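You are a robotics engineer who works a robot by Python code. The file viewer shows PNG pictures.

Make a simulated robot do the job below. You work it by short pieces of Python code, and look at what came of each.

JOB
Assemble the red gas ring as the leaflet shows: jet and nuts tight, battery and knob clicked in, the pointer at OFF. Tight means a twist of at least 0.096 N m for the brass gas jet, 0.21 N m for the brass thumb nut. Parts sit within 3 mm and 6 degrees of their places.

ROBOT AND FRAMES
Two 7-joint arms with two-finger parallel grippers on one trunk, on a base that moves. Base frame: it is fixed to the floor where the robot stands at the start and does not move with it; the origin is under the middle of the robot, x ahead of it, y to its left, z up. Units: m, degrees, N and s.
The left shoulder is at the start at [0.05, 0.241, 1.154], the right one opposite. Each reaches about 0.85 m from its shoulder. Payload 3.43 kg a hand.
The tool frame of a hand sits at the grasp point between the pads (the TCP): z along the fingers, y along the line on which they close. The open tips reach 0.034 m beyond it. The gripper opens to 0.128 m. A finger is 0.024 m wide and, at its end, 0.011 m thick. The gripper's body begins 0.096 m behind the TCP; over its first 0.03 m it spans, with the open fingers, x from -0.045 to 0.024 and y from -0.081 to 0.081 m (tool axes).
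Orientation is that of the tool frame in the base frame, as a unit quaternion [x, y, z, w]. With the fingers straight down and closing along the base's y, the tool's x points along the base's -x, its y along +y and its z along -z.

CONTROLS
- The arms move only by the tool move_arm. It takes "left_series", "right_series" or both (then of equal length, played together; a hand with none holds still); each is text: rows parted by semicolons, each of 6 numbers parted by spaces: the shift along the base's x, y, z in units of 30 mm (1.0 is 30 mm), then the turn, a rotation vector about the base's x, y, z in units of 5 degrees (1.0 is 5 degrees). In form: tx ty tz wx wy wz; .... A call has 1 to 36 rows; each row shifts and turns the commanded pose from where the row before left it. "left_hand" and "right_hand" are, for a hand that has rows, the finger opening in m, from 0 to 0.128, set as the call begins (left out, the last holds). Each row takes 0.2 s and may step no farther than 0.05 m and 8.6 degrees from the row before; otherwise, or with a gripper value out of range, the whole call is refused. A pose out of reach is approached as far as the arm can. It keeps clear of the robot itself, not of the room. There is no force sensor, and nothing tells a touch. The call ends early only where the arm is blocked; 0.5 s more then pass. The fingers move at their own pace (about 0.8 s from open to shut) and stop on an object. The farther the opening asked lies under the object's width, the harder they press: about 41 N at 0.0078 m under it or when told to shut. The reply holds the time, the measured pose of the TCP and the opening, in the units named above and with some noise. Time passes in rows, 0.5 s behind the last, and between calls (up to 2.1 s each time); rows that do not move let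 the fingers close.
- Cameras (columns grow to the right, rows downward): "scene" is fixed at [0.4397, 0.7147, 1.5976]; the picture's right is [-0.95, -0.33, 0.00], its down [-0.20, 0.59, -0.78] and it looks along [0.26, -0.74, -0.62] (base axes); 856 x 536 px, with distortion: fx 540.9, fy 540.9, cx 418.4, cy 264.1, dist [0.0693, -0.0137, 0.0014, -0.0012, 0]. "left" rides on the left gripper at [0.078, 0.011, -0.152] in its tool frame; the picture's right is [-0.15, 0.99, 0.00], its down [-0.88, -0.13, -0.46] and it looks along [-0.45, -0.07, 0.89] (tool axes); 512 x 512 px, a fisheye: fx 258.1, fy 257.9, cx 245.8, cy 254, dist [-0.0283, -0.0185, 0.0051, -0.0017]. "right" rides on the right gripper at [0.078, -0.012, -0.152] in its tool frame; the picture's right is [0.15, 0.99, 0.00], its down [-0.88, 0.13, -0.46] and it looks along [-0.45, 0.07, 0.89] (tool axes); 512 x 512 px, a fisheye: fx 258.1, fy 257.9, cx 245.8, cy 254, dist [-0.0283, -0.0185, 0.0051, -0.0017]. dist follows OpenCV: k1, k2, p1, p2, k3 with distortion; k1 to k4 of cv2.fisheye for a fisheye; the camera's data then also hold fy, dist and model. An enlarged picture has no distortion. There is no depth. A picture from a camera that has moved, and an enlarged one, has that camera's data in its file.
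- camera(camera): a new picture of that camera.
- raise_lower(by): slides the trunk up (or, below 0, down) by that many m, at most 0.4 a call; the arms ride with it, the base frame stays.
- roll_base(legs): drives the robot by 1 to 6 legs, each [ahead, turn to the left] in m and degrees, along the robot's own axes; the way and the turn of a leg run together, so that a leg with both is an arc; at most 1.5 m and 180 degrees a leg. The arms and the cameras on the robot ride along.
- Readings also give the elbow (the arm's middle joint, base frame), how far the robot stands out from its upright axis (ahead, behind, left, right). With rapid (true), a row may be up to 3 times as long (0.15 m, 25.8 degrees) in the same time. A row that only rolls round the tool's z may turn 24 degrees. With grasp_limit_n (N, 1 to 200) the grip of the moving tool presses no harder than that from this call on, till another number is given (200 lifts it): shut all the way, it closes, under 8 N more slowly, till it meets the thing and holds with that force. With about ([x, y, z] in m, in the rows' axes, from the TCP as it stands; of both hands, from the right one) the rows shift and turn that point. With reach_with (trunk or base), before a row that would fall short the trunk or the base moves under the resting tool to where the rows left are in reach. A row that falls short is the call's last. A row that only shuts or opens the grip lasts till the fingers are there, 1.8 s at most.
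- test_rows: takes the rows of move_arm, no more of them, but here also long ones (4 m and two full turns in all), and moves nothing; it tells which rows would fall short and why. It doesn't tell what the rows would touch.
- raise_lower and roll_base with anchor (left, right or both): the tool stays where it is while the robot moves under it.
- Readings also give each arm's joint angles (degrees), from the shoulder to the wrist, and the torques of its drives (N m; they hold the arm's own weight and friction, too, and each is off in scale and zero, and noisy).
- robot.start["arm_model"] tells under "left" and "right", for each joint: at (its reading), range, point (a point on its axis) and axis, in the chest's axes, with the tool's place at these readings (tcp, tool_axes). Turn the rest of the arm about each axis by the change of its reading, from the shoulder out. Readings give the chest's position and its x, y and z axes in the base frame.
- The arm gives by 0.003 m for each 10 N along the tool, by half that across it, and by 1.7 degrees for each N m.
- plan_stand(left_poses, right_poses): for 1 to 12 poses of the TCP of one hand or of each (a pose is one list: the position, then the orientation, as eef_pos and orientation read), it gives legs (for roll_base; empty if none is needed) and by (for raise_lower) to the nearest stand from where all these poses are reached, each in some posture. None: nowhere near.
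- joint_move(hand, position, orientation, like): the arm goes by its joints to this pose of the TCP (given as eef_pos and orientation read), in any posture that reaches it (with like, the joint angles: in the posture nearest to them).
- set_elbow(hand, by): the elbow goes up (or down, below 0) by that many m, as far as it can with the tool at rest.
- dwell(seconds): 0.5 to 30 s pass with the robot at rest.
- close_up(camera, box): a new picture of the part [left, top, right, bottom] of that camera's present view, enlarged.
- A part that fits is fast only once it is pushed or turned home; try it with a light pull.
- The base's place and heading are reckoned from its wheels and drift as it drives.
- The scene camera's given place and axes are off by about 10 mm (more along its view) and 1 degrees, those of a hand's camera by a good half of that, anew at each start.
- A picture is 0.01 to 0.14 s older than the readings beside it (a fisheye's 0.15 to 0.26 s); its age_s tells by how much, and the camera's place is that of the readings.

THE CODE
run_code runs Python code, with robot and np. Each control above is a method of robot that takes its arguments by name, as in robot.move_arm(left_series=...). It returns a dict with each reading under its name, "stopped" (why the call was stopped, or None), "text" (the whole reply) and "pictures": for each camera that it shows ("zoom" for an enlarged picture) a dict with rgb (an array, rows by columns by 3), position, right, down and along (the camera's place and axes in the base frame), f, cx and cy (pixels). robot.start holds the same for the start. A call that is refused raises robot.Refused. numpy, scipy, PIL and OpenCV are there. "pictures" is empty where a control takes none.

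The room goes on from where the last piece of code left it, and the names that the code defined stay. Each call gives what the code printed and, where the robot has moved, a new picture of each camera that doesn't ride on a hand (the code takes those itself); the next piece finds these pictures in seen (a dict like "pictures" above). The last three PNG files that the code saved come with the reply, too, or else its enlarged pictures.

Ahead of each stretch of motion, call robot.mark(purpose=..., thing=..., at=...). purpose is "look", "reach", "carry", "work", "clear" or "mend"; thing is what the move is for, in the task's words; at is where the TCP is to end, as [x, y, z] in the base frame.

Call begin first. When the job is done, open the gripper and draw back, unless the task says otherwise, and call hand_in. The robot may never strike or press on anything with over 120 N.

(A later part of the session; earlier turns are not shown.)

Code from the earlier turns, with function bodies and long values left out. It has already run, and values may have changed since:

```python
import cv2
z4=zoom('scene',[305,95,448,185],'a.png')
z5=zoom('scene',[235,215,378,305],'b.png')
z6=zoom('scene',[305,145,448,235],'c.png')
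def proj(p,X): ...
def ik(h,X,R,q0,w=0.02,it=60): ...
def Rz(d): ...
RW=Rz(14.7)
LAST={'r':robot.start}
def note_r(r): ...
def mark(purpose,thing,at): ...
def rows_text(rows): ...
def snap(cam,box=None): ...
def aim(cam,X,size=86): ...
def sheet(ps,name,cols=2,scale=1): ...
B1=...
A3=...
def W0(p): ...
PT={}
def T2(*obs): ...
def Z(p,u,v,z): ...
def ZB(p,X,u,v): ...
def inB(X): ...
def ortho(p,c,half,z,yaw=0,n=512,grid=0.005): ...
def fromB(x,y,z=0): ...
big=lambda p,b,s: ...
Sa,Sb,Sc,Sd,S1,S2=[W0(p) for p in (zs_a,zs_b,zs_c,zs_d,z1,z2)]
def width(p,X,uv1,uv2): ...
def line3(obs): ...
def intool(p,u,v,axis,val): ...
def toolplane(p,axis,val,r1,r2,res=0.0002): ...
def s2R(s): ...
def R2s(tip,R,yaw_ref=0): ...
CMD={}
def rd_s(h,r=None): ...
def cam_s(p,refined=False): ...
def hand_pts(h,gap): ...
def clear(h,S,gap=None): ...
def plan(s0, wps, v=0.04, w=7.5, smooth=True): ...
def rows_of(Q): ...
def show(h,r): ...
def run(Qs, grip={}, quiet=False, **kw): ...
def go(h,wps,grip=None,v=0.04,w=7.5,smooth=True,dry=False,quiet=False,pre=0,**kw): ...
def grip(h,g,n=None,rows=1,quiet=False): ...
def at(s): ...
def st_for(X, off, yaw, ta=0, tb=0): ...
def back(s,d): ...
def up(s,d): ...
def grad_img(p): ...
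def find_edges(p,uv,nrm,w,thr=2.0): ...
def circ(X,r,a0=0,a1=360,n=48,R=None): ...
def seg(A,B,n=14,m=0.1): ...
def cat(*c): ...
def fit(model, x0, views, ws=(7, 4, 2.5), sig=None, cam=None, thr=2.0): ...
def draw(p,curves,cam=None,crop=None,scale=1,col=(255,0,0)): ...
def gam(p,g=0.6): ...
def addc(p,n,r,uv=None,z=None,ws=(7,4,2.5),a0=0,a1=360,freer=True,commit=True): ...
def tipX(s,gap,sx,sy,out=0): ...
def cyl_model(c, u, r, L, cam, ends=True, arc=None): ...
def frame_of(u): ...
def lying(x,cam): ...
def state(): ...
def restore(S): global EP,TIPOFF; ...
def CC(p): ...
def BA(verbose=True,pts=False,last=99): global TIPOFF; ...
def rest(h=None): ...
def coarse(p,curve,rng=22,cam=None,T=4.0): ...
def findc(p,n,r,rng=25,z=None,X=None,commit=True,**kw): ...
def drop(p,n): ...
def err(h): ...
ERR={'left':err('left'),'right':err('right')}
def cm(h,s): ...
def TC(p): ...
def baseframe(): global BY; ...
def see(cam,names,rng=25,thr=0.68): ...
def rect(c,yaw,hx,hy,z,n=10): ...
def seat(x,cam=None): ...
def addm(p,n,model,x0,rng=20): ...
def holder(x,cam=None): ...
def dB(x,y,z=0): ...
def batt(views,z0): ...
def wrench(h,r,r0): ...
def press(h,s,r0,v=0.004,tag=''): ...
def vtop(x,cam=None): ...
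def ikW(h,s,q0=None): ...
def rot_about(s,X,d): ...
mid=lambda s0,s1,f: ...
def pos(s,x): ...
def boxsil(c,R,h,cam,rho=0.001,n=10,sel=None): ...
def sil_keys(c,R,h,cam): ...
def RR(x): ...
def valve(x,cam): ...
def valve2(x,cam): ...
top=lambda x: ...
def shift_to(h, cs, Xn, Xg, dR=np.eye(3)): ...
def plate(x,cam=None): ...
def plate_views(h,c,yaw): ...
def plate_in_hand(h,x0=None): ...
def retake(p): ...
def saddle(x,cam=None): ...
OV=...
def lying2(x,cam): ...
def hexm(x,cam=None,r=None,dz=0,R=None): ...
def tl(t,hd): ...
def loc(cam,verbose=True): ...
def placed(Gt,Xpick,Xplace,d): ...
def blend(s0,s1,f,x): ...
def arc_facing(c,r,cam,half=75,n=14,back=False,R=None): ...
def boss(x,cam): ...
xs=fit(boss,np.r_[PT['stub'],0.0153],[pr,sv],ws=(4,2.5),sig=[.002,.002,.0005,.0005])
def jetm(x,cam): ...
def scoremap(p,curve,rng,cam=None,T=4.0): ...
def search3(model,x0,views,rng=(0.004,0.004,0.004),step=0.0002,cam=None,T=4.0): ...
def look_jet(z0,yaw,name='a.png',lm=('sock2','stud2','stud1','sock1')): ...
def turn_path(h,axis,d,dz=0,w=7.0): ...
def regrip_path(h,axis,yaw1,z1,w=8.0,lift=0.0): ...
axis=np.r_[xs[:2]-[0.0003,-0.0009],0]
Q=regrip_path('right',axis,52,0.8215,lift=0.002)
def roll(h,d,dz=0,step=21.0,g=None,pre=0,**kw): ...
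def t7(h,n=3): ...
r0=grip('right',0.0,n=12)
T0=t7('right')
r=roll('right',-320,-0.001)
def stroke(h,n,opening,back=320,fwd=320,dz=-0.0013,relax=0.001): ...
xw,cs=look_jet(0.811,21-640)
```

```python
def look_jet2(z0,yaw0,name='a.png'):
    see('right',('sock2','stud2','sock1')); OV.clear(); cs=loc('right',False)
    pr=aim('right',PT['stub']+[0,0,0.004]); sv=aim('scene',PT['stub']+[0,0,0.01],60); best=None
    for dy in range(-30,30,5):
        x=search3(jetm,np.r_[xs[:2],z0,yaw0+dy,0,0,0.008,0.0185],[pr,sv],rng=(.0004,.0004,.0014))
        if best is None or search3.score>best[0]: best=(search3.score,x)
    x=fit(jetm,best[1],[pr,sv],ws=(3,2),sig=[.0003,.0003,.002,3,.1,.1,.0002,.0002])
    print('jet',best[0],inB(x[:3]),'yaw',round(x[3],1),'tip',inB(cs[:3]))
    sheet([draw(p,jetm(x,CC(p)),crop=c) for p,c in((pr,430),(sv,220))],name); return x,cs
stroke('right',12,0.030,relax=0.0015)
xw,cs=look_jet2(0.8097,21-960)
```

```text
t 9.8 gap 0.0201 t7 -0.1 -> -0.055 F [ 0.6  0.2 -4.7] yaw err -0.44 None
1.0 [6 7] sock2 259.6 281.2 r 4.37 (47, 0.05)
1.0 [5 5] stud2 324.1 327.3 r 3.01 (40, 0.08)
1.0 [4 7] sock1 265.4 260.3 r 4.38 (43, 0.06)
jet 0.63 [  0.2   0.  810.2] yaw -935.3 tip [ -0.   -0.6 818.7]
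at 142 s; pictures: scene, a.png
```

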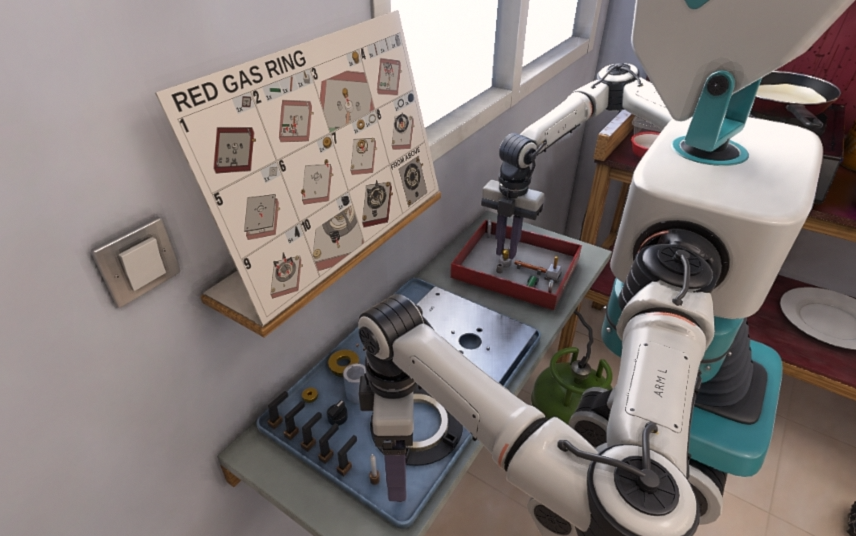

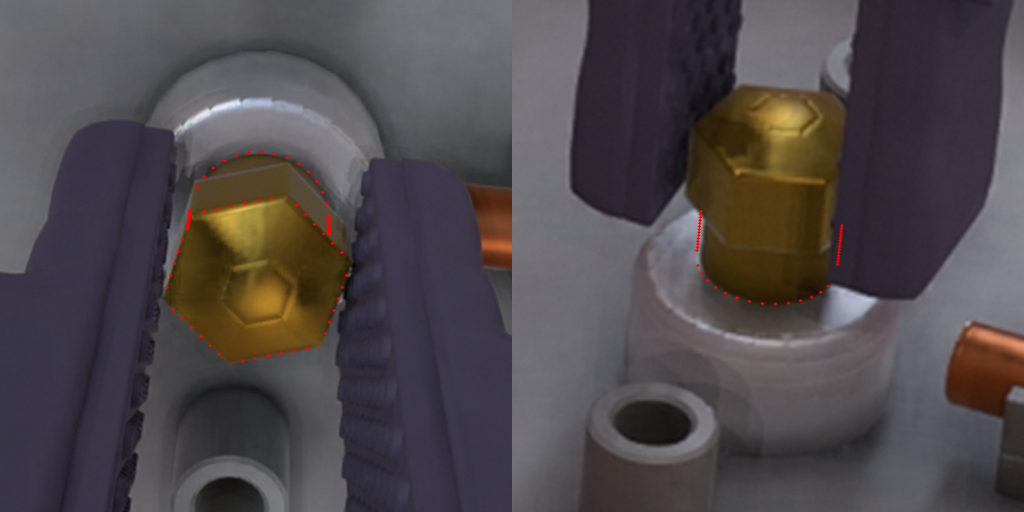

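```python
roll('right',320,0.0015,g=0.030,pre=1)
r0=grip('right',0.0,n=12,quiet=True); print(r0['right_joint torques'][6])
done=0
for k in range(3):
    r=roll('right',-106.6,-0.0004-(0.001 if k==0 else 0)); done+=106.6
    tq=t7('right',3); print(done,'t7',tq,'yaw err',round(rd_s('right')[3]-CMD['right'][3],2),r['stopped'])
    if abs(tq+0.08)>0.10: break
xw,cs=look_jet2(0.8092,-935.3-done)
```

```text
-0.08
106.6 t7 -0.017 yaw err -0.03 None
213.2 t7 -0.043 yaw err 0.24 None
319.79999999999995 t7 -0.083 yaw err -0.32 None
1.0 [2 3] sock2 260.7 278.7 r 4.35 (45, 0.08)
1.0 [3 2] stud2 319.5 324.2 r 3.0 (41, 0.09)
1.0 [1 2] sock1 257.6 250.2 r 4.37 (43, 0.06)
jet 0.64 [  0.2  -0.1 810. ] yaw -1256.1 tip [ -0.1  -0.6 816.4]
at 157 s; pictures: scene, a.png
```

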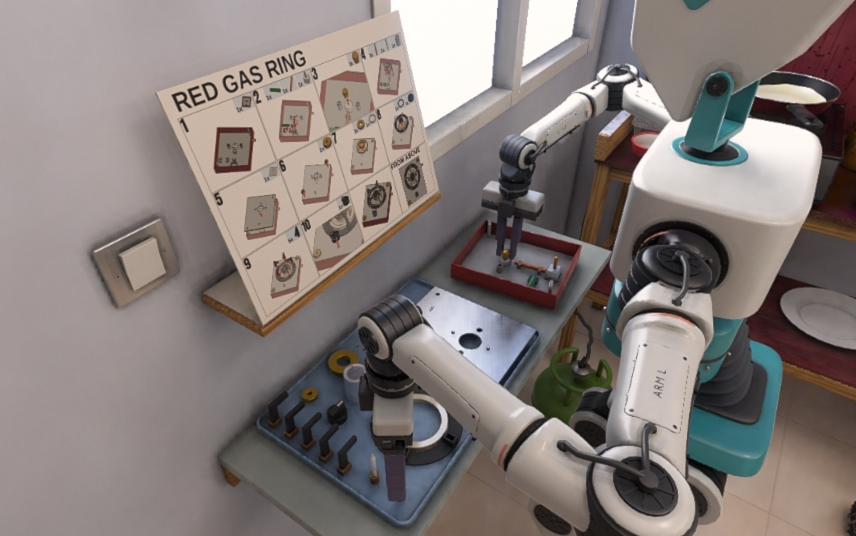

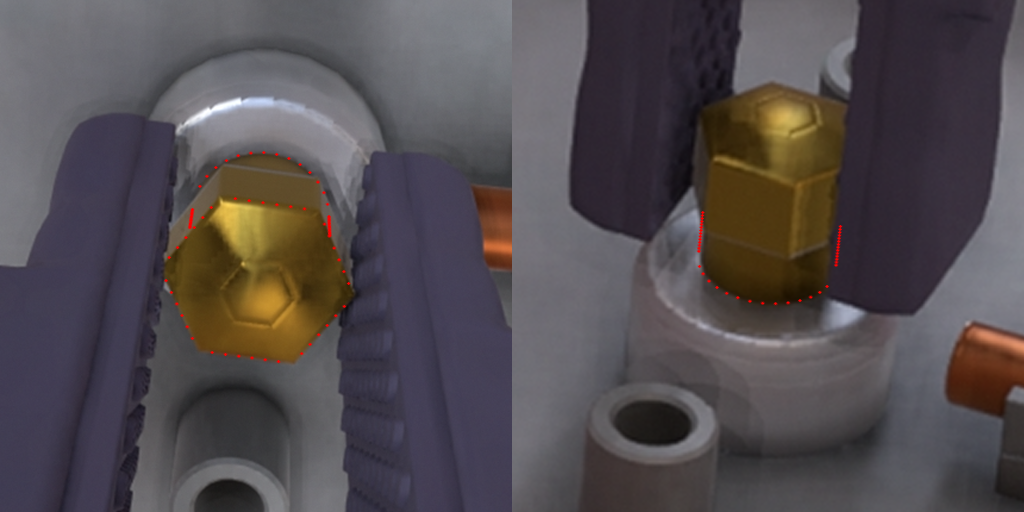

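```python
yaw_before=xw[3]
roll('right',40,0.002,g=0.030,pre=1)
r0=grip('right',0.0,n=22,quiet=True); print('gap',r0['right_finger_gap'],'t7 before',t7('right',3), 'yaw err',rd_s('right')[3]-CMD['right'][3])
r=go('right',[CMD['right']+[0,0,0,-24,0,0]],w=8,smooth=False,quiet=True); print('t7',r['right_joint torques'][6],'yaw err',rd_s('right')[3]-CMD['right'][3])
for i in range(3): r=rest(); print('t7',r['right_joint torques'][6],'yaw err',rd_s('right')[3]-CMD['right'][3])
xw,cs=look_jet2(0.8098,yaw_before-10); print(yaw_before)
```

```text
gap 0.0197 t7 before -0.103 yaw err -0.34497397639336214
t7 0.07 yaw err 0.14728453874690217
t7 0.01 yaw err 0.14728453874690217
t7 -0.02 yaw err 0.14728453874690217
t7 0.01 yaw err 0.14728453874690217
1.0 [7 2] sock2 255.8 275.5 r 4.34 (45, 0.03)
1.0 [7 3] stud2 310.6 328.5 r 2.98 (45, 0.06)
0.7 [10  2] sock1 269.5 255.2 r 4.38 (17, 0.17)
jet 0.68 [  0.3  -0.1 809.9] yaw -1259.3 tip [  0.2   0.1 817.8]
-1256.069819262296
at 163 s; pictures: scene, a.png
```

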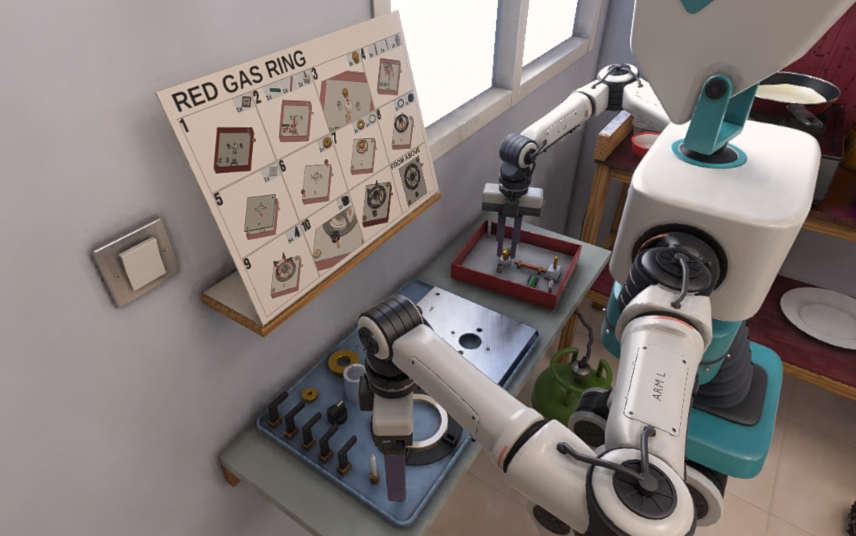

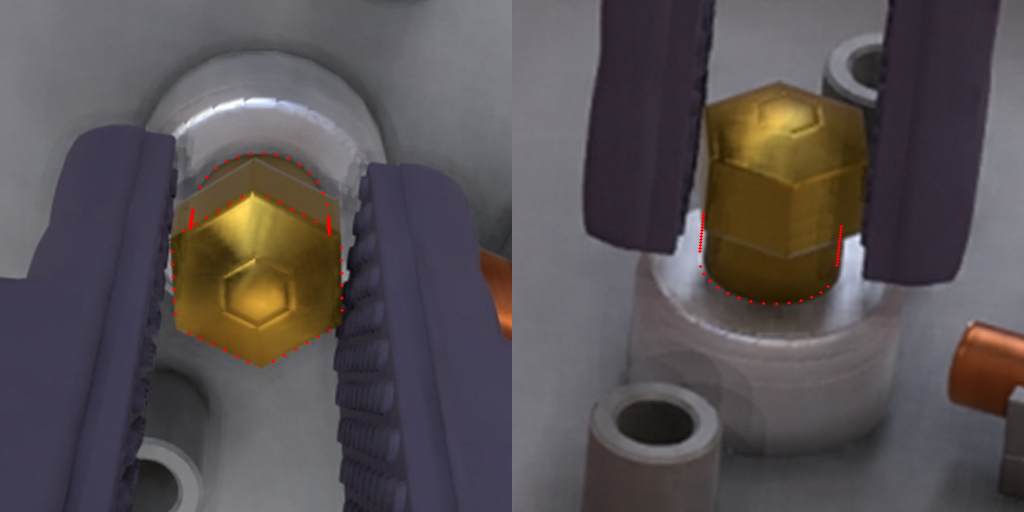

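```python
mark('clear','gas jet',at([0.66,-0.37,0.95,-270,0,18]))
grip('right',0.034,quiet=True)
wr=[(up(CMD['right'],0.05),0.025),[0.66,-0.27,0.92,-260,0,8],[0.66,-0.38,0.95,-270,0,18]]
Qr=go('right',wr,dry=True)
r=go('right',wr); 
rest()
a=see('left',['tube','nut2','burner']); OV.clear(); loc('left')
for n in('stub','sock1','sock2','stud1','stud2'): 
    if n!='stub': see('scene',[n],rng=8)
OV.clear()
pt=aim('left',PT['thermo']-[0,0,0.03],110); pi_=aim('left',PT['ign']-[0,0,0.03],110); sv=aim('scene',[0.63,-0.19,0.81],100)
sheet([pt,pi_,snap('right')],'a.png',cols=3); sheet([sv],'b.png',cols=1)
```

```text
rows 10 clear {'table': 39} every row is in reach
right t 166.3 stopped None 
 cmd [   0.66   -0.38    0.95 -270.      0.     18.  ] 
 rd  [   0.6586   -0.3781    0.9496 -270.1911   -0.0914   18.113 ] gap 0.0341 
 q [102.4, 76.9, -93.1, 105.5, -69.2, 88.7, 121.2] tq [9.09, -2.25, 6.5, -0.77, 0.06, -0.05, -0.08] elbow [ 0.3928 -0.5919  1.1652] chest z 1.1453
0.99 [ 1 -1] tube 306.0 221.0 r 21.97 (39, 0.11)
nut2 not seen 0.2
0.69 [ 1 -2] burner 313.9 220.1 r 29.93 (28, 0.15)
left true-rd [0.6 0.1 0.6] true-cmd [ 0.09  0.12 -1.04 -0.14  0.28  0.17] {'burner': 0.8, 'tube': 0.2}
1.0 [ 0 -1] sock1 429.0 267.6 r 4.7 (30, 0.1)
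0.99 [ 1 -1] sock2 430.2 269.6 r 4.41 (30, 0.14)
0.97 [1 0] stud1 431.0 266.2 r 3.01 (47, 0.05)
0.79 [ 1 -2] stud2 429.3 265.9 r 2.89 (48, 0.05)
at 167 s; pictures: scene, a.png, b.png
```

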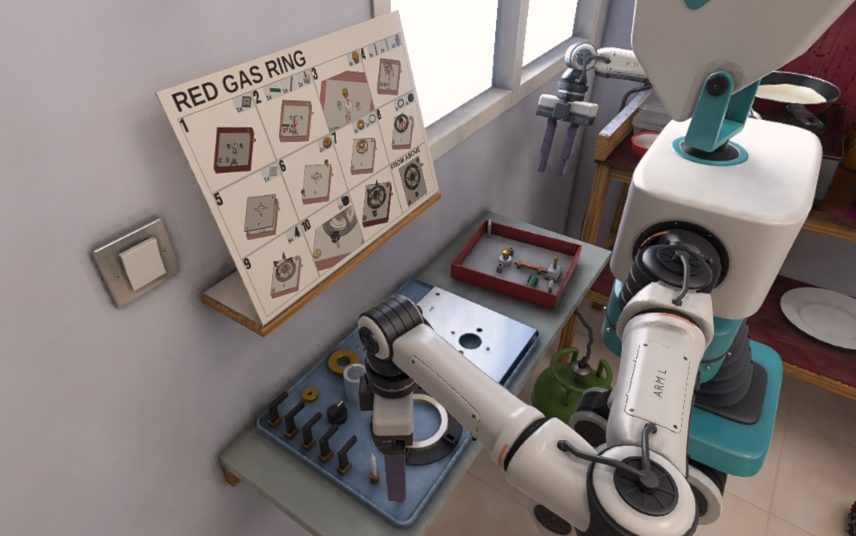

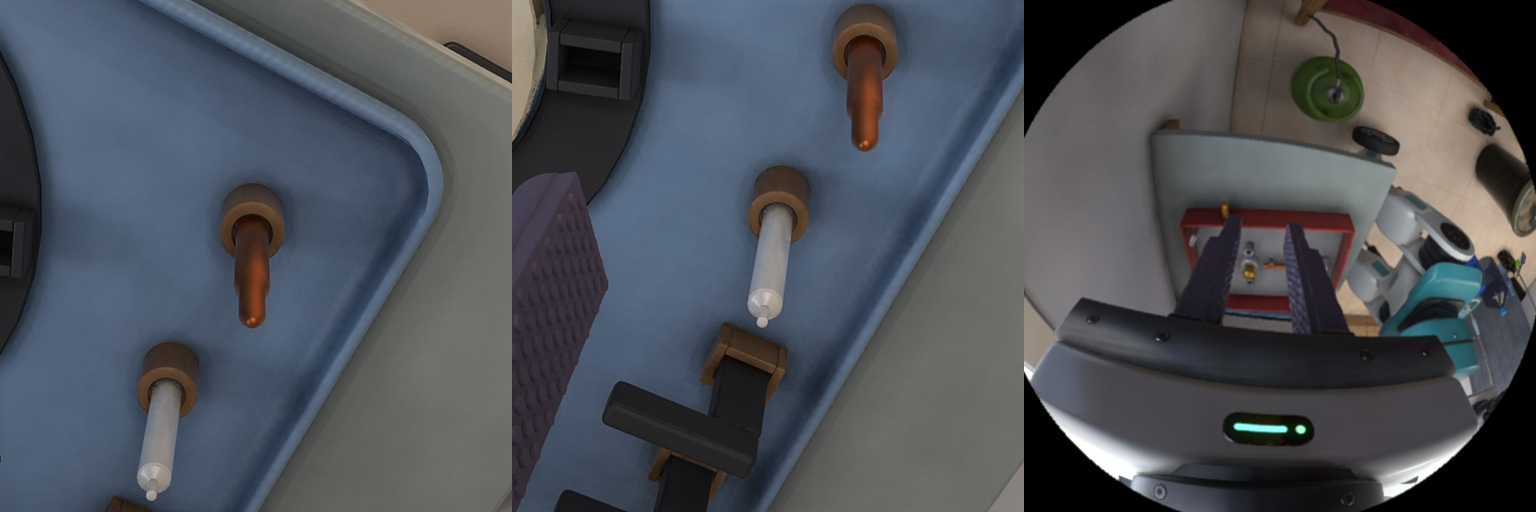

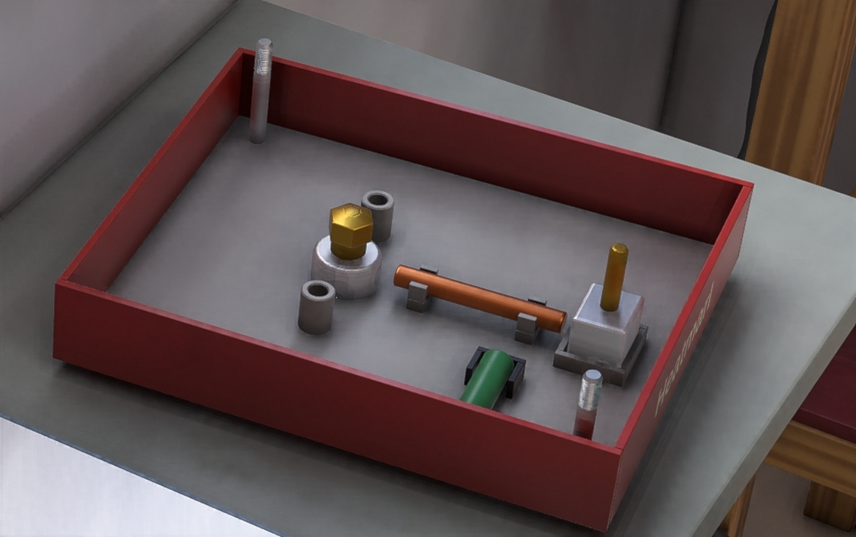

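```python
def rod(x,cam,z0=0.806,z1=0.834,r=.0039):
    u=np.array([x[3],x[4],1.]);u/=np.linalg.norm(u); c=np.r_[x[:2],0.82]
    return cyl_model(c+u*((z0+z1)/2-0.82),u,x[5],z1-z0,cam)
xth=fit(rod,np.r_[PT['thermo'],0,0,.0039],[pt,Sb,B1[5]],ws=(6,3,2),sig=[.002,.002,1e-5,.02,.02,.0003]); print(xth,fit.info)
xig=fit(rod,np.r_[PT['ign'],0,0,.0039],[pi_,Sb,B1[5]],ws=(6,3,2),sig=[.002,.002,1e-5,.02,.02,.0003]); print(xig,fit.info)
sheet([draw(p,cat(rod(xth,CC(p)),rod(xig,CC(p)))) for p in(pt,pi_)],'a.png')
Gth=np.r_[xth[:2],0.818,35,0,0]
mark('reach','thermocouple',at(Gth))
r=go('left',[(cm('left',up(Gth,0.02)),0.025),(cm('left',Gth),0.012)],grip=0.022,pre=1,quiet=True); print(rd_s('left')-Gth)
r=grip('left',0.0,n=20); rest()
see('left',['tube','burner']); OV.clear(); Gt=loc('left')
p=aim('left',np.r_[xth[:2],0.82],100); sheet([p],'b.png',cols=1,scale=1.5)
```

```text
[ 0.5332  0.4382  0.8607 -0.0052  0.0016  0.0039] (70, 0.13)
[ 0.5832  0.4381  0.8544 -0.0019 -0.0022  0.0039] (79, 0.11)
[ 0.0008  0.0009 -0.0002 -0.1513  0.      0.    ]
left t 170.5 stopped None 
 cmd [ 0.5331  0.4381  0.819  35.      0.      0.    ] 
 rd  [ 0.5333  0.4405  0.8187 34.8487  0.      0.    ] gap 0.0067 
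 q [89.3, 101.2, -100.5, 116.1, -95.0, 79.8, -130.9] tq [4.03, -0.37, 6.05, 1.19, -0.07, 0.17, 0.0] elbow [0.2455 0.492  1.141 ] chest z 1.1453
0.72 [2 1] tube 325.3 209.8 r 22.09 (33, 0.14)
burner not seen 0.67
left true-rd [ 0.1 -0.5 -0.1] true-cmd [ 0.45  1.93 -0.43 -0.14  0.24  0.15] {'tube': 0.6}
at 171 s; pictures: scene, a.png, b.png
```

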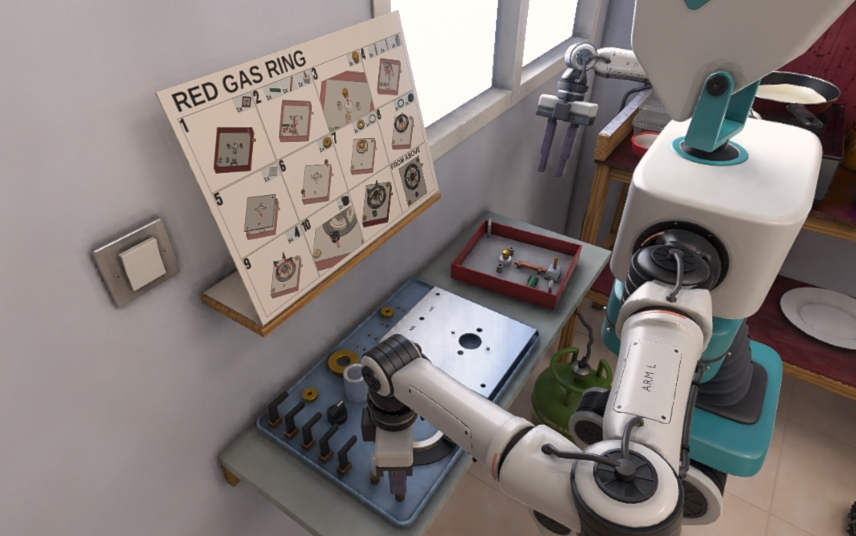

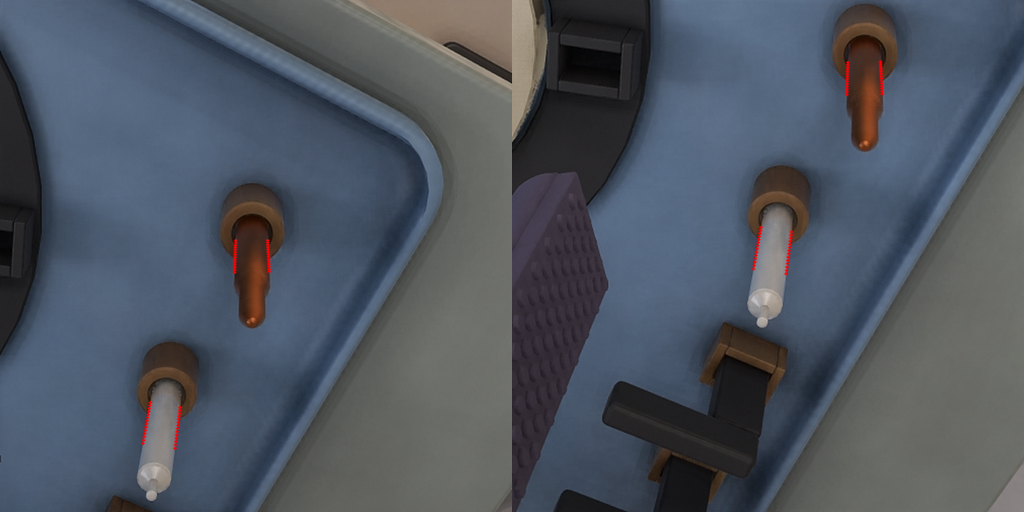

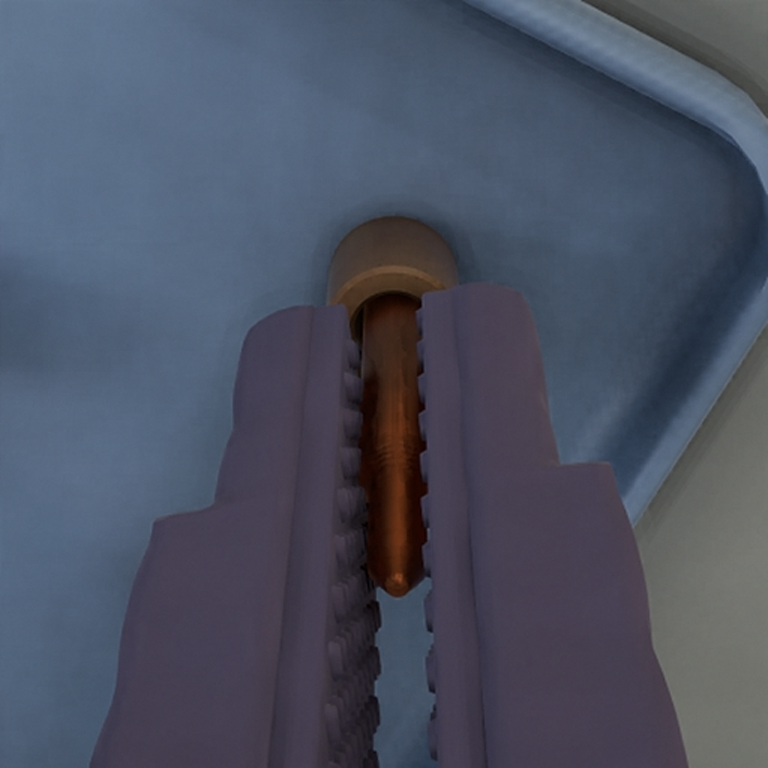

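```python
G0=CMD['left'].copy()
Pt=np.r_[PT['sock2'][:2],PT['sock2'][2]+0.0005+0.034+0.004,25,0,0]
ERR['left']=np.array([0.0015,0.0003,0,0,0,0])
wl=[(up(G0,0.028),0.012),[0.56,0.33,0.895,33,0,0],[0.65,-0.12,0.90,26,0,0],(cm('left',up(Pt,0.025)),0.03),(cm('left',Pt),0.012)]
Q=go('left',wl,dry=True)
mark('carry','thermocouple',at(up(Pt,-0.022)))
r=go('left',wl); rest()
see('left',['stud1','stud2','sock1','sock2']); cs=loc('left'); see('right',['stud1','stud2','sock1','sock2']); loc('right'); sheet(OV,'b.png',cols=6); OV.clear()
pl=aim('left',PT['sock2']+[0,0,0.012]); pr=aim('right',PT['sock2']+[0,0,0.012]); sv=aim('scene',PT['sock2'],60)
sheet([pl,pr,sv],'a.png',cols=3)
```

```text
rows 25 clear {'shelf': 35, 'leaf1': 39, 'table': 40} left hand would fall short: row 22, 23 (row 22: the arm would meet the robot's body; short by 0.004 m and 0.0 degrees; no clear posture reaches the last pose from here; it does with the base 0.1 m ahead and 0.0 to the left; it does with the tool turned by [-15.0, -3.0, 0.0] degrees about the base axes; with reach_with the robot looks for a place from which the rows are in reach)
left t 176.1 stopped None 
 cmd [ 0.669  -0.2193  0.8513 25.      0.      0.    ] 
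 rd  [ 0.6681 -0.2115  0.8726 24.9125  0.      0.    ] gap 0.0067 
 q [92.1, -17.8, -93.1, 60.4, -86.4, 87.7, -78.1] tq [13.89, -0.62, 5.95, 0.34, -0.07, 0.03, 0.0] elbow [0.5814 0.0757 1.1539] chest z 1.1455
0.91 [ 1 -1] stud1 176.1 330.1 r 3.0 (44, 0.08)
0.99 [ 0 -1] stud2 275.9 238.5 r 2.97 (41, 0.07)
1.0 [ 1 -2] sock1 238.6 263.0 r 4.41 (35, 0.12)
1.0 [ 1 -2] sock2 256.2 261.6 r 4.38 (45, 0.06)
left true-rd [0.1 0.5 0.4] true-cmd [-0.89  8.28 21.88  0.02  0.04  0.  ] {'stud1': 0.8, 'sock1': 0.4, 'sock2': 0.2, 'stud2': 0.5}
stud1 not seen 0.14
0.95 [2 3] stud2 277.8 260.6 r 3.01 (46, 0.05)
sock1 not seen 0.34
1.0 [1 2] sock2 261.4 261.3 r 4.37 (36, 0.06)
right true-rd [ 0.5 -0.3 -0.1] true-cmd [-0.44  1.82 -0.73 -0.17 -0.14  0.03] {'sock2': 0.1, 'stud2': 0.5}
at 177 s; pictures: scene, b.png
```

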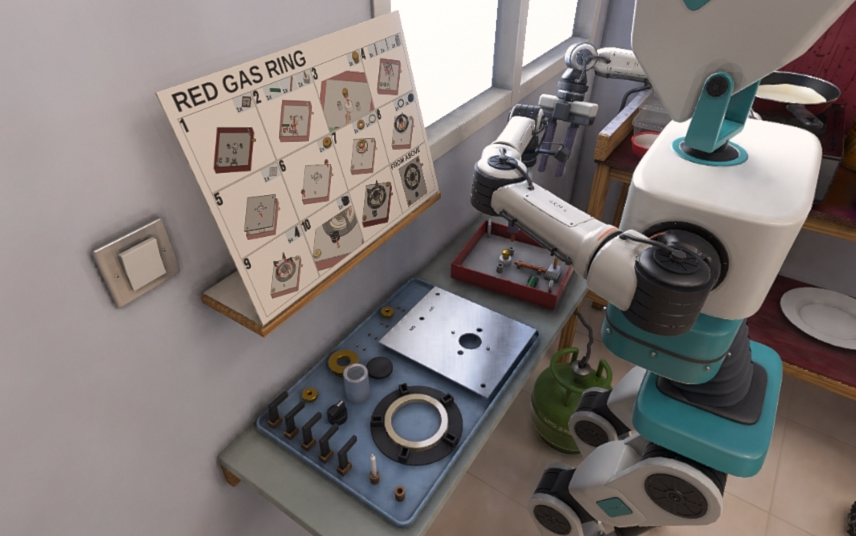

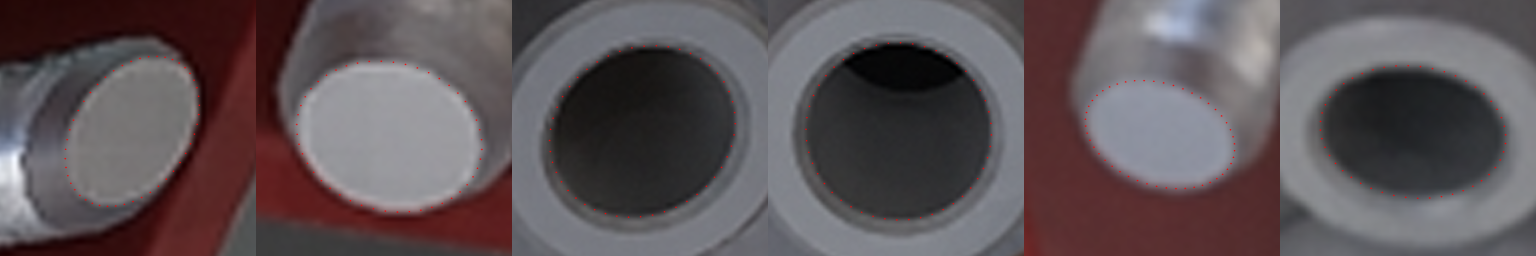

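```python
print(r['text'][:900])
pa=aim('scene',[0.712,0.135,1.145],60)
ptop=W0(z6)
c=np.array([0.722,0.3,1.185]); lean=np.radians(16); nrm=np.array([-np.cos(lean),0,np.sin(lean)]); upv=np.array([np.sin(lean),0,np.cos(lean)])
def leafview(p,cb,cu,half,n=700):
    s=np.linspace(half,-half,n); U,B=np.meshgrid(s,s,indexing='ij')
    X=c+(U.ravel()[:,None]+cu)*upv+(B.ravel()[:,None]+cb-0.3)*np.array([0,1,0])
    uv=proj(CC(p),X).reshape(n,n,2).astype(np.float32); return cv2.remap(np.ascontiguousarray(p['rgb']),uv[...,0],uv[...,1],cv2.INTER_CUBIC)
sheet([leafview(ptop,0.135,-0.035,0.055),leafview(ptop,0.235,-0.035,0.055),leafview(W0(z5),0.44,-0.035,0.055),leafview(W0(z4),0.135,0.045,0.055)],'c.png')
sheet([A3[2]],'d.png',cols=1,scale=2)
```

```text
time: 176.1
left_eef_pos: [0.5926, -0.3741, 0.9066]
left_orientation: [-0.089, 0.996, 0.0, 0.0]
left_finger_gap: 0.0067
left_joint angles: [92.1, -17.8, -93.1, 60.4, -86.4, 87.7, -78.1]
left_joint torques: [13.89, -0.62, 5.95, 0.34, -0.07, 0.03, 0.0]
left_elbow: [0.5816, -0.0743, 1.1539]
left hand out of reach, approached as far as the arm can: row 22 (row 22: the arm would meet the robot's body; short by 0.004 m and 0.0 degrees)
right_eef_pos: [0.5389, -0.5428, 0.9818]
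right_orientation: [-0.603, 0.782, 0.096, 0.122]
right_finger_gap: 0.0341
right_joint angles: [103.4, 76.8, -94.2, 105.6, -69.2, 88.6, 121.3]
right_joint torques: [8.5, -1.37, 6.48, -0.39, 0.14, -0.09, -0.07]
right_elbow: [0.2305, -0.6741, 1.1665]
left joints allow a turn about the tool's z of: [90.0, -110.0]
trunk travel left (down, up): [-0.316, 0.085]
robot x, y, heading: [0.2238, -0.1181, -13.5]
stands out: [0.474, 0.
at 177 s; pictures: c.png, d.png
```

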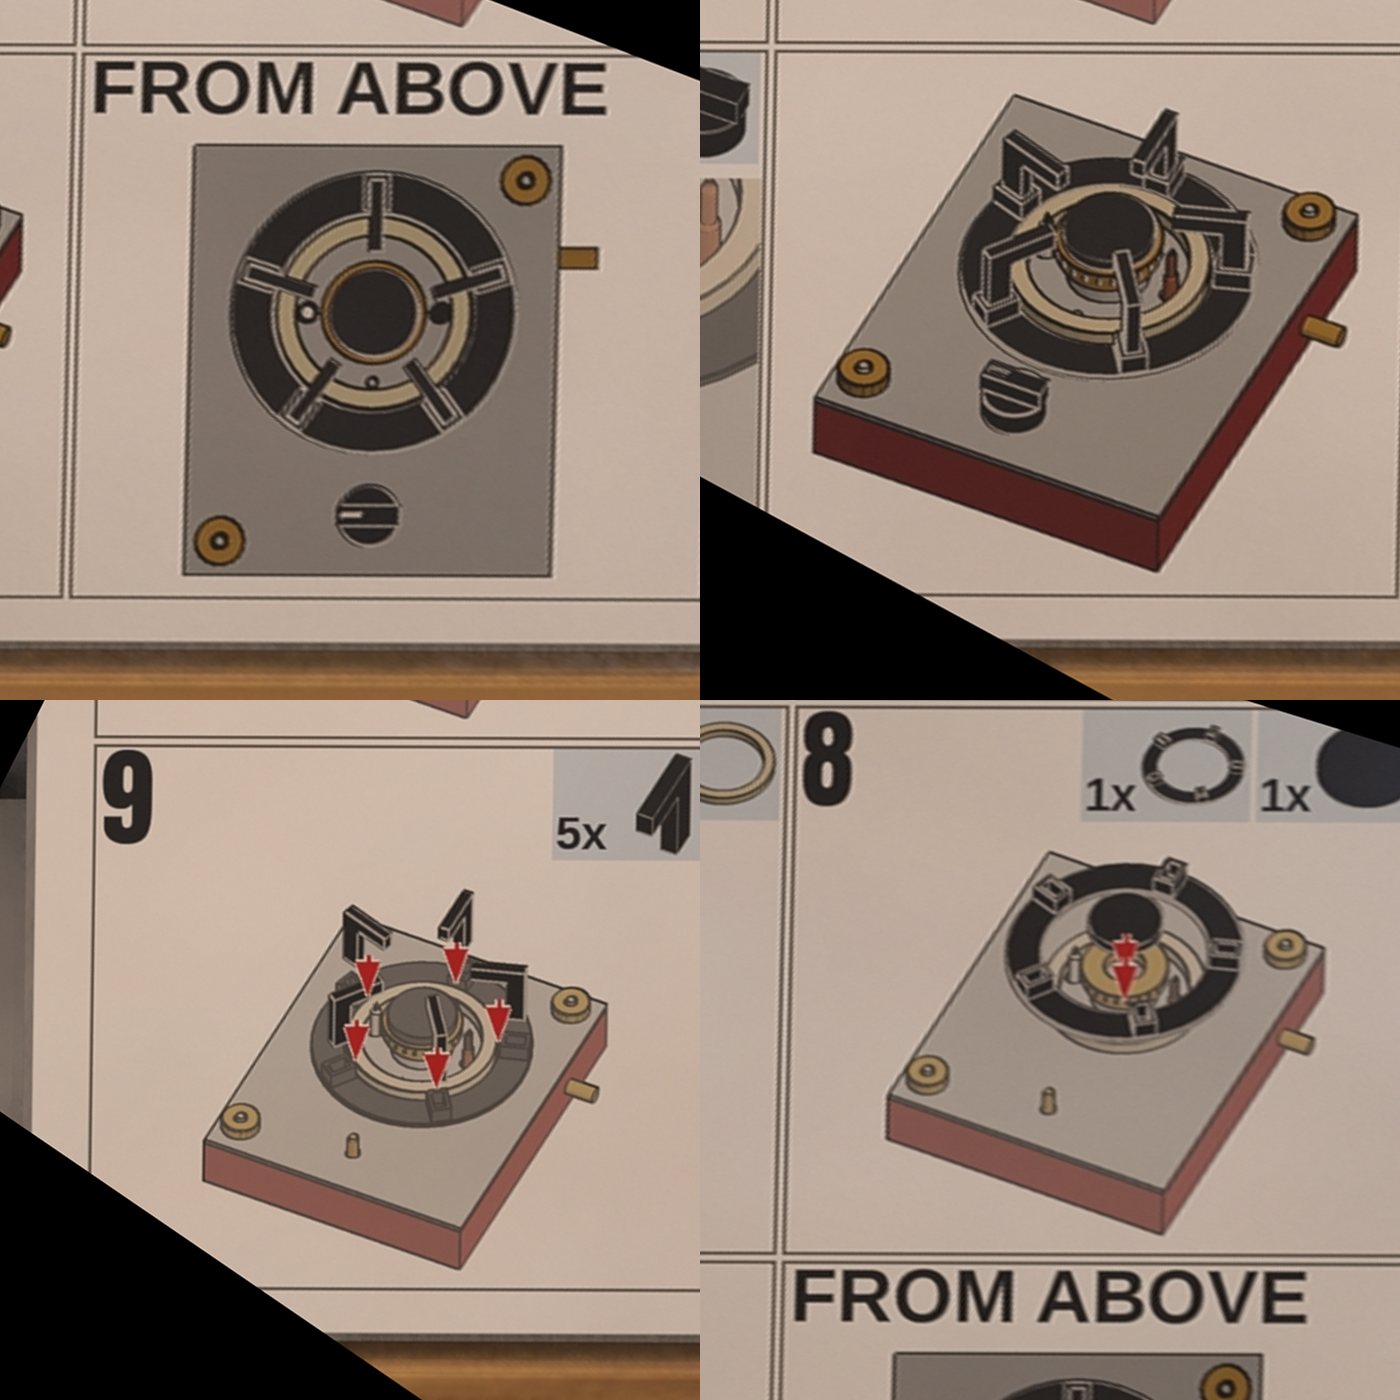

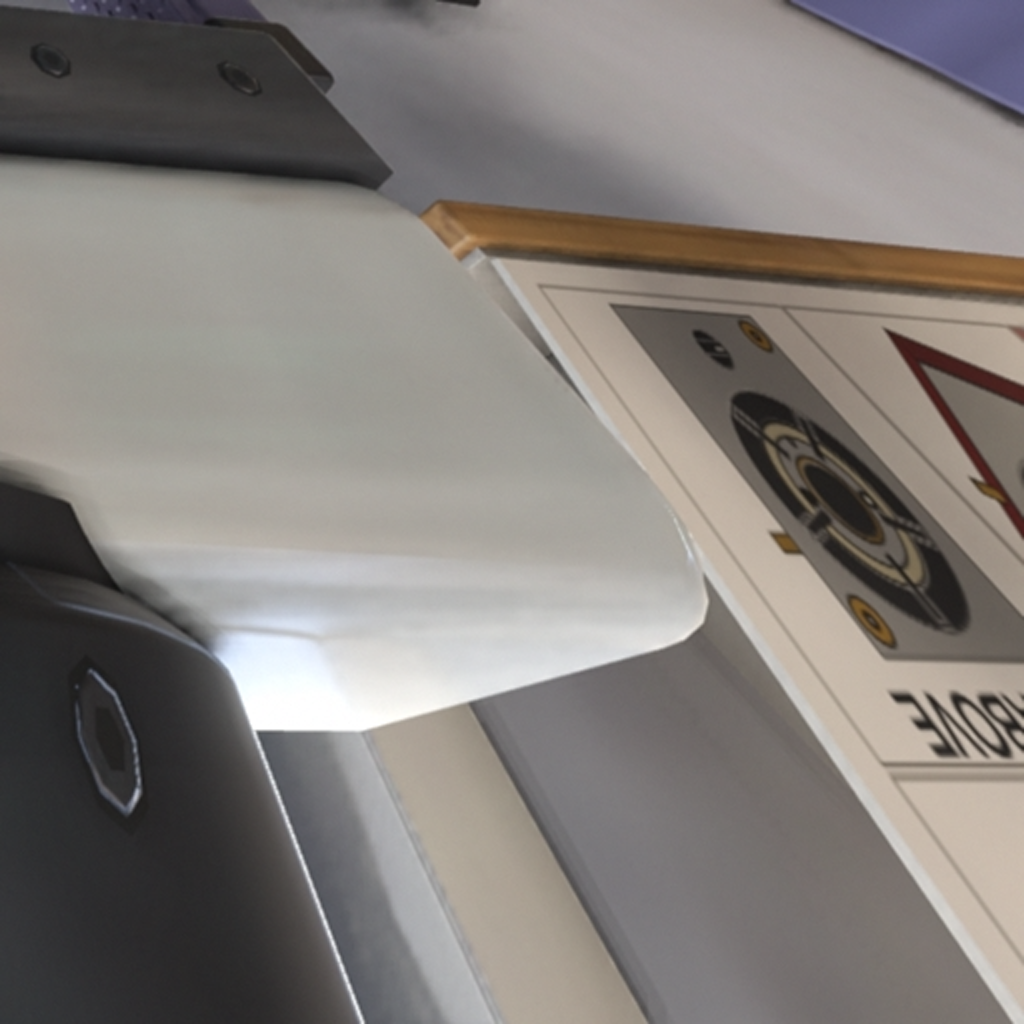

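```python
def bestJ2(h,s,dh=0,fw=0):
    r=LAST['r']; Rc=Rz(dh)@RW@np.array(r['chest axes']).T; c=RW@np.array(r['chest position'])+[fw,0,0]; R=s2R(s); o=[]
    for q0 in([90,-10,-93,70,-88,88,0],):
        q,e,P=ik(h,Rc.T@(at(s)-c),Rc.T@R,q0,w=0.01,it=80); o.append((round(q[1],1),round(q[6]),round(e,4)))
    return o[0]
now=rd_s('left')
for dh,fw in((0,0),(-3,0),(-4,0),(-3,0.02),(-4,0.025)):
    print(dh,fw,'now',bestJ2('left',now,dh,fw),'thermo',bestJ2('left',up(Pt,-0.022),dh,fw),'plate R',bestJ2('right',np.r_[0.599,0.103,0.805,-90,0,0],dh,fw),'knob',bestJ2('left',np.r_[0.549,-0.195,0.86,90,0,0],dh,fw))
```

```text
0 0 now (np.float64(-18.2), -79, np.float64(0.0)) thermo (np.float64(-20.3), -80, np.float64(0.0)) plate R (np.float64(-14.7), 2, np.float64(0.0)) knob (np.float64(-13.3), 11, np.float64(0.0))
-3 0 now (np.float64(-13.8), -76, np.float64(0.0)) thermo (np.float64(-15.8), -77, np.float64(0.0)) plate R (np.float64(-18.2), 0, np.float64(0.0)) knob (np.float64(-10.2), 14, np.float64(0.0))
-4 0 now (np.float64(-12.4), -75, np.float64(0.0)) thermo (np.float64(-14.4), -76, np.float64(0.0)) plate R (np.float64(-19.4), -1, np.float64(0.0)) knob (np.float64(-9.1), 14, np.float64(0.0))
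-3 0.02 now (np.float64(-13.0), -71, np.float64(0.0)) thermo (np.float64(-14.9), -72, np.float64(0.0)) plate R (np.float64(-18.1), 3, np.float64(0.0)) knob (np.float64(-11.0), 17, np.float64(0.0))
-4 0.025 now (np.float64(-11.5), -70, np.float64(0.0)) thermo (np.float64(-13.3), -70, np.float64(0.0)) plate R (np.float64(-19.2), 4, np.float64(0.0)) knob (np.float64(-10.2), 19, np.float64(0.0))
at 177 s; pictures: none, as the robot has not moved
```

```python
_run=run
def run(Qs,grip={},quiet=False,**kw):
    n=max(len(Q) for Q in Qs.values()); Qe={h:np.vstack([Q]+[Q[-1:]]*(n-len(Q))) for h,Q in Qs.items()}
    if n>2:
        t=robot.test_rows(**{h+'_series':rows_text(rows_of(Q[:37])) for h,Q in Qe.items()})['text']
        if 'every row is in reach' not in t or 'short' in t: raise RuntimeError('not run: '+t)
    r=_run(Qs,grip,quiet,**kw)
    if 'out of reach' in r['text']: print('FELL SHORT',[l for l in r['text'].split('\n') if 'reach' in l])
    return r
mark('carry','thermocouple',at(rd_s('left')))
r=note_r(robot.roll_base(legs=[[0.0,-3.3]],anchor='left')); print(r['robot x, y, heading'],r['stopped'],r['left_joint angles'])
r=rest()
for h in CMD: CMD[h]=rd_s(h); print(h,CMD[h])
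see('left',['stud1','stud2','sock1','sock2'],rng=35); cs=loc('left'); see('right',['stud1','stud2','sock1','sock2'],rng=35); loc('right'); OV.clear()
```

```text
[0.2203, -0.1174, -16.7] None [92.3, -12.9, -93.3, 65.5, -86.5, 87.3, -74.8]
left [ 0.6678 -0.2113  0.8724 24.7983  0.0387 -0.1079]
right [   0.6396   -0.4006    0.9496 -273.5097    1.2429   18.1878]
0.93 [-1  2] stud1 169.6 334.6 r 2.99 (39, 0.09)
0.99 [-3  1] stud2 275.3 239.6 r 2.97 (45, 0.07)
1.0 [-3  1] sock1 231.8 268.8 r 4.4 (42, 0.09)
1.0 [-3  0] sock2 254.3 267.8 r 4.37 (46, 0.06)
left true-rd [0.2 0.4 0.5] true-cmd [0.23 0.55 0.5  0.07 0.12 0.13] {'stud1': 1.1, 'sock1': 0.3, 'sock2': 0.4, 'stud2': 0.5}
stud1 not seen 0.13
0.8 [3 6] stud2 278.7 259.6 r 3.02 (38, 0.07)
0.96 [3 5] sock1 267.1 251.8 r 4.27 (39, 0.08)
1.0 [2 5] sock2 262.8 261.2 r 4.36 (41, 0.07)
right true-rd [ 0.4 -0.9 -0.5] true-cmd [ 0.5  -1.04 -0.65  0.16  0.03  0.06] {'sock1': 0.6, 'sock2': 0.2, 'stud2': 0.6}
at 178 s; pictures: scene, 854_zoom.png, 856_zoom.png, 858_zoom.png
```

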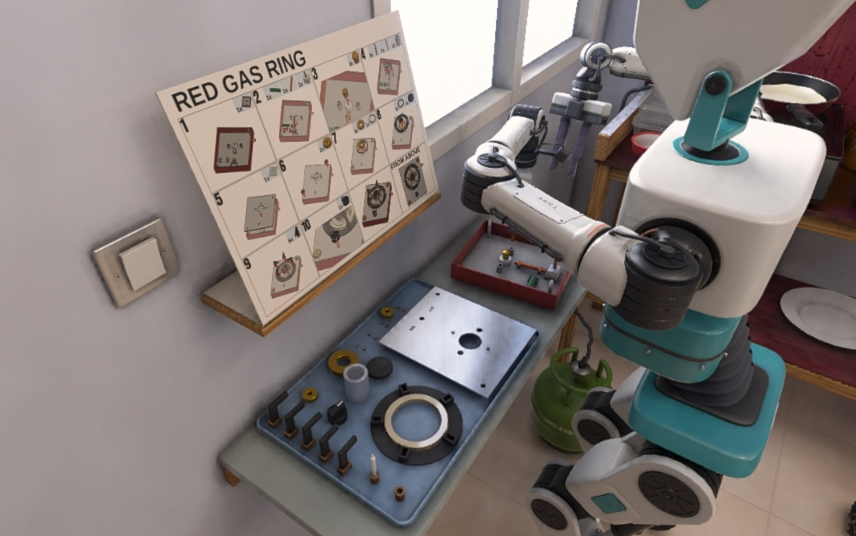

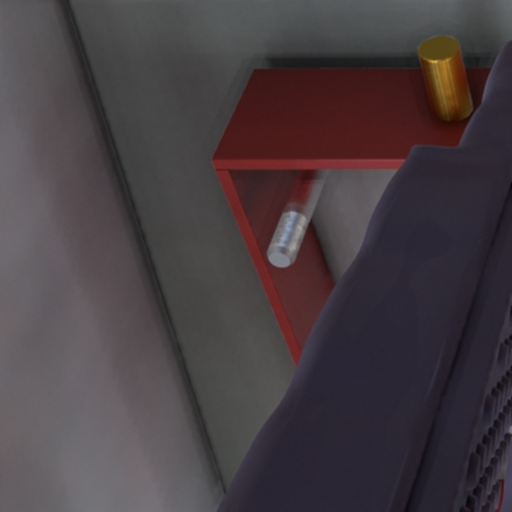

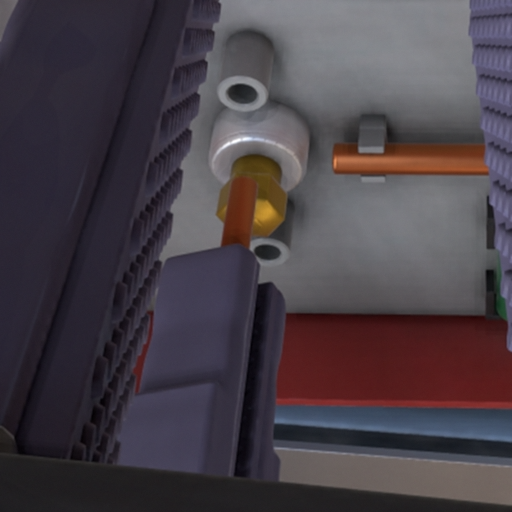

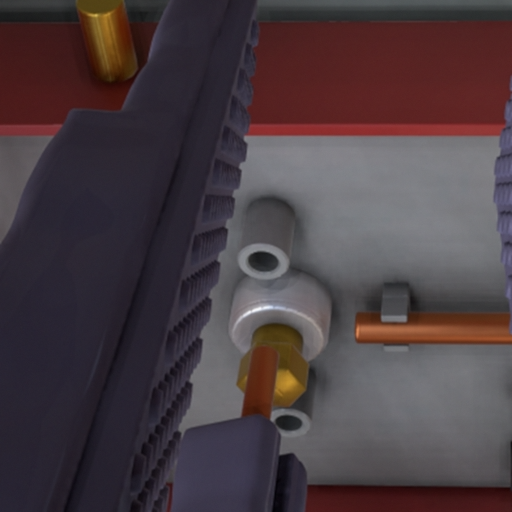

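```python
def vrod(x,cam,L=0.024):
    u=np.array([x[3],x[4],1.]);u/=np.linalg.norm(u); c=x[:3]
    return cat(cyl_model(c+u*(L/2+0.001),u,x[5],L,cam),arc_facing(c+u*0.0003,x[5]-0.0002,cam,60,10))
def look_rod(X,cams_=('left','right','scene'),name='a.png',rng=(.003,.003,.004),lm=('stud1','stud2','sock1','sock2')):
    V=[]
    for c in cams_:
        if c!='scene': see(c,lm); loc(c)
        V.append(aim(c,np.array(X)+[0,0,0.008],60 if c=='scene' else 86))
    OV.clear()
    x=search3(vrod,np.r_[X,0,0,.0039],V,rng); x=fit(vrod,x,V,ws=(3,2),sig=[.002,.002,.002,.02,.02,.0002])
    cs=cam_s(V[0],True); print('rod',search3.score,inB(x[:3]),np.degrees(x[3:5]),fit.info,'in hand',np.round(1000*Rz(-cs[3])@(x[:3]-cs[:3]),1))
    sheet([draw(p,vrod(x,CC(p)),crop=260 if p['cam']=='left' else 150) for p in V],name,cols=3); return x,cs
off=np.r_[xth[:2],0.7845]-Gt[:3]; off=Rz(25-35)@off; print(off)
tgt=np.r_[PT['sock2'][:2],PT['sock2'][2]+0.0045]
s=CMD['left'].copy(); s[:3]+=tgt-off-cs[:3]
r=go('left',[(s+[0,0,0.012,0,0,0],0.01),(s,0.008)],quiet=True); rest()
xw,cs=look_rod(tgt); print(inB(PT['sock2']))
```

```text
[-0.0007 -0.0017 -0.0341]
0.79 [2 1] stud1 156.7 422.4 r 3.04 (33, 0.1)
0.98 [0 6] stud2 279.6 238.7 r 3.0 (44, 0.06)
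1.0 [4 5] sock1 239.5 270.6 r 4.44 (42, 0.09)
sock2 not seen 0.56
left true-rd [ 0.2 -0.4 -1.1] true-cmd [-0.7   0.33  0.95 -0.02  0.2   0.14] {'stud1': 0.4, 'sock1': 1.1, 'stud2': 0.8}
stud1 not seen 0.12
0.81 [2 6] stud2 278.5 260.1 r 3.03 (42, 0.05)
sock1 not seen 0.27
0.96 [2 5] sock2 263.0 256.1 r 4.38 (30, 0.09)
right true-rd [ 0.3 -0.9 -0.5] true-cmd [ 0.47 -1.17 -0.66  0.16  0.03  0.06] {'sock2': 0.6, 'stud2': 0.6}
rod 0.73 [ -1.4 -37.  818.9] [-0.01    0.1596] (76, 0.22) in hand [ -1.5  -0.1 -32.9]
[  0.  -37.9 812.8]
at 180 s; pictures: scene, a.png
```

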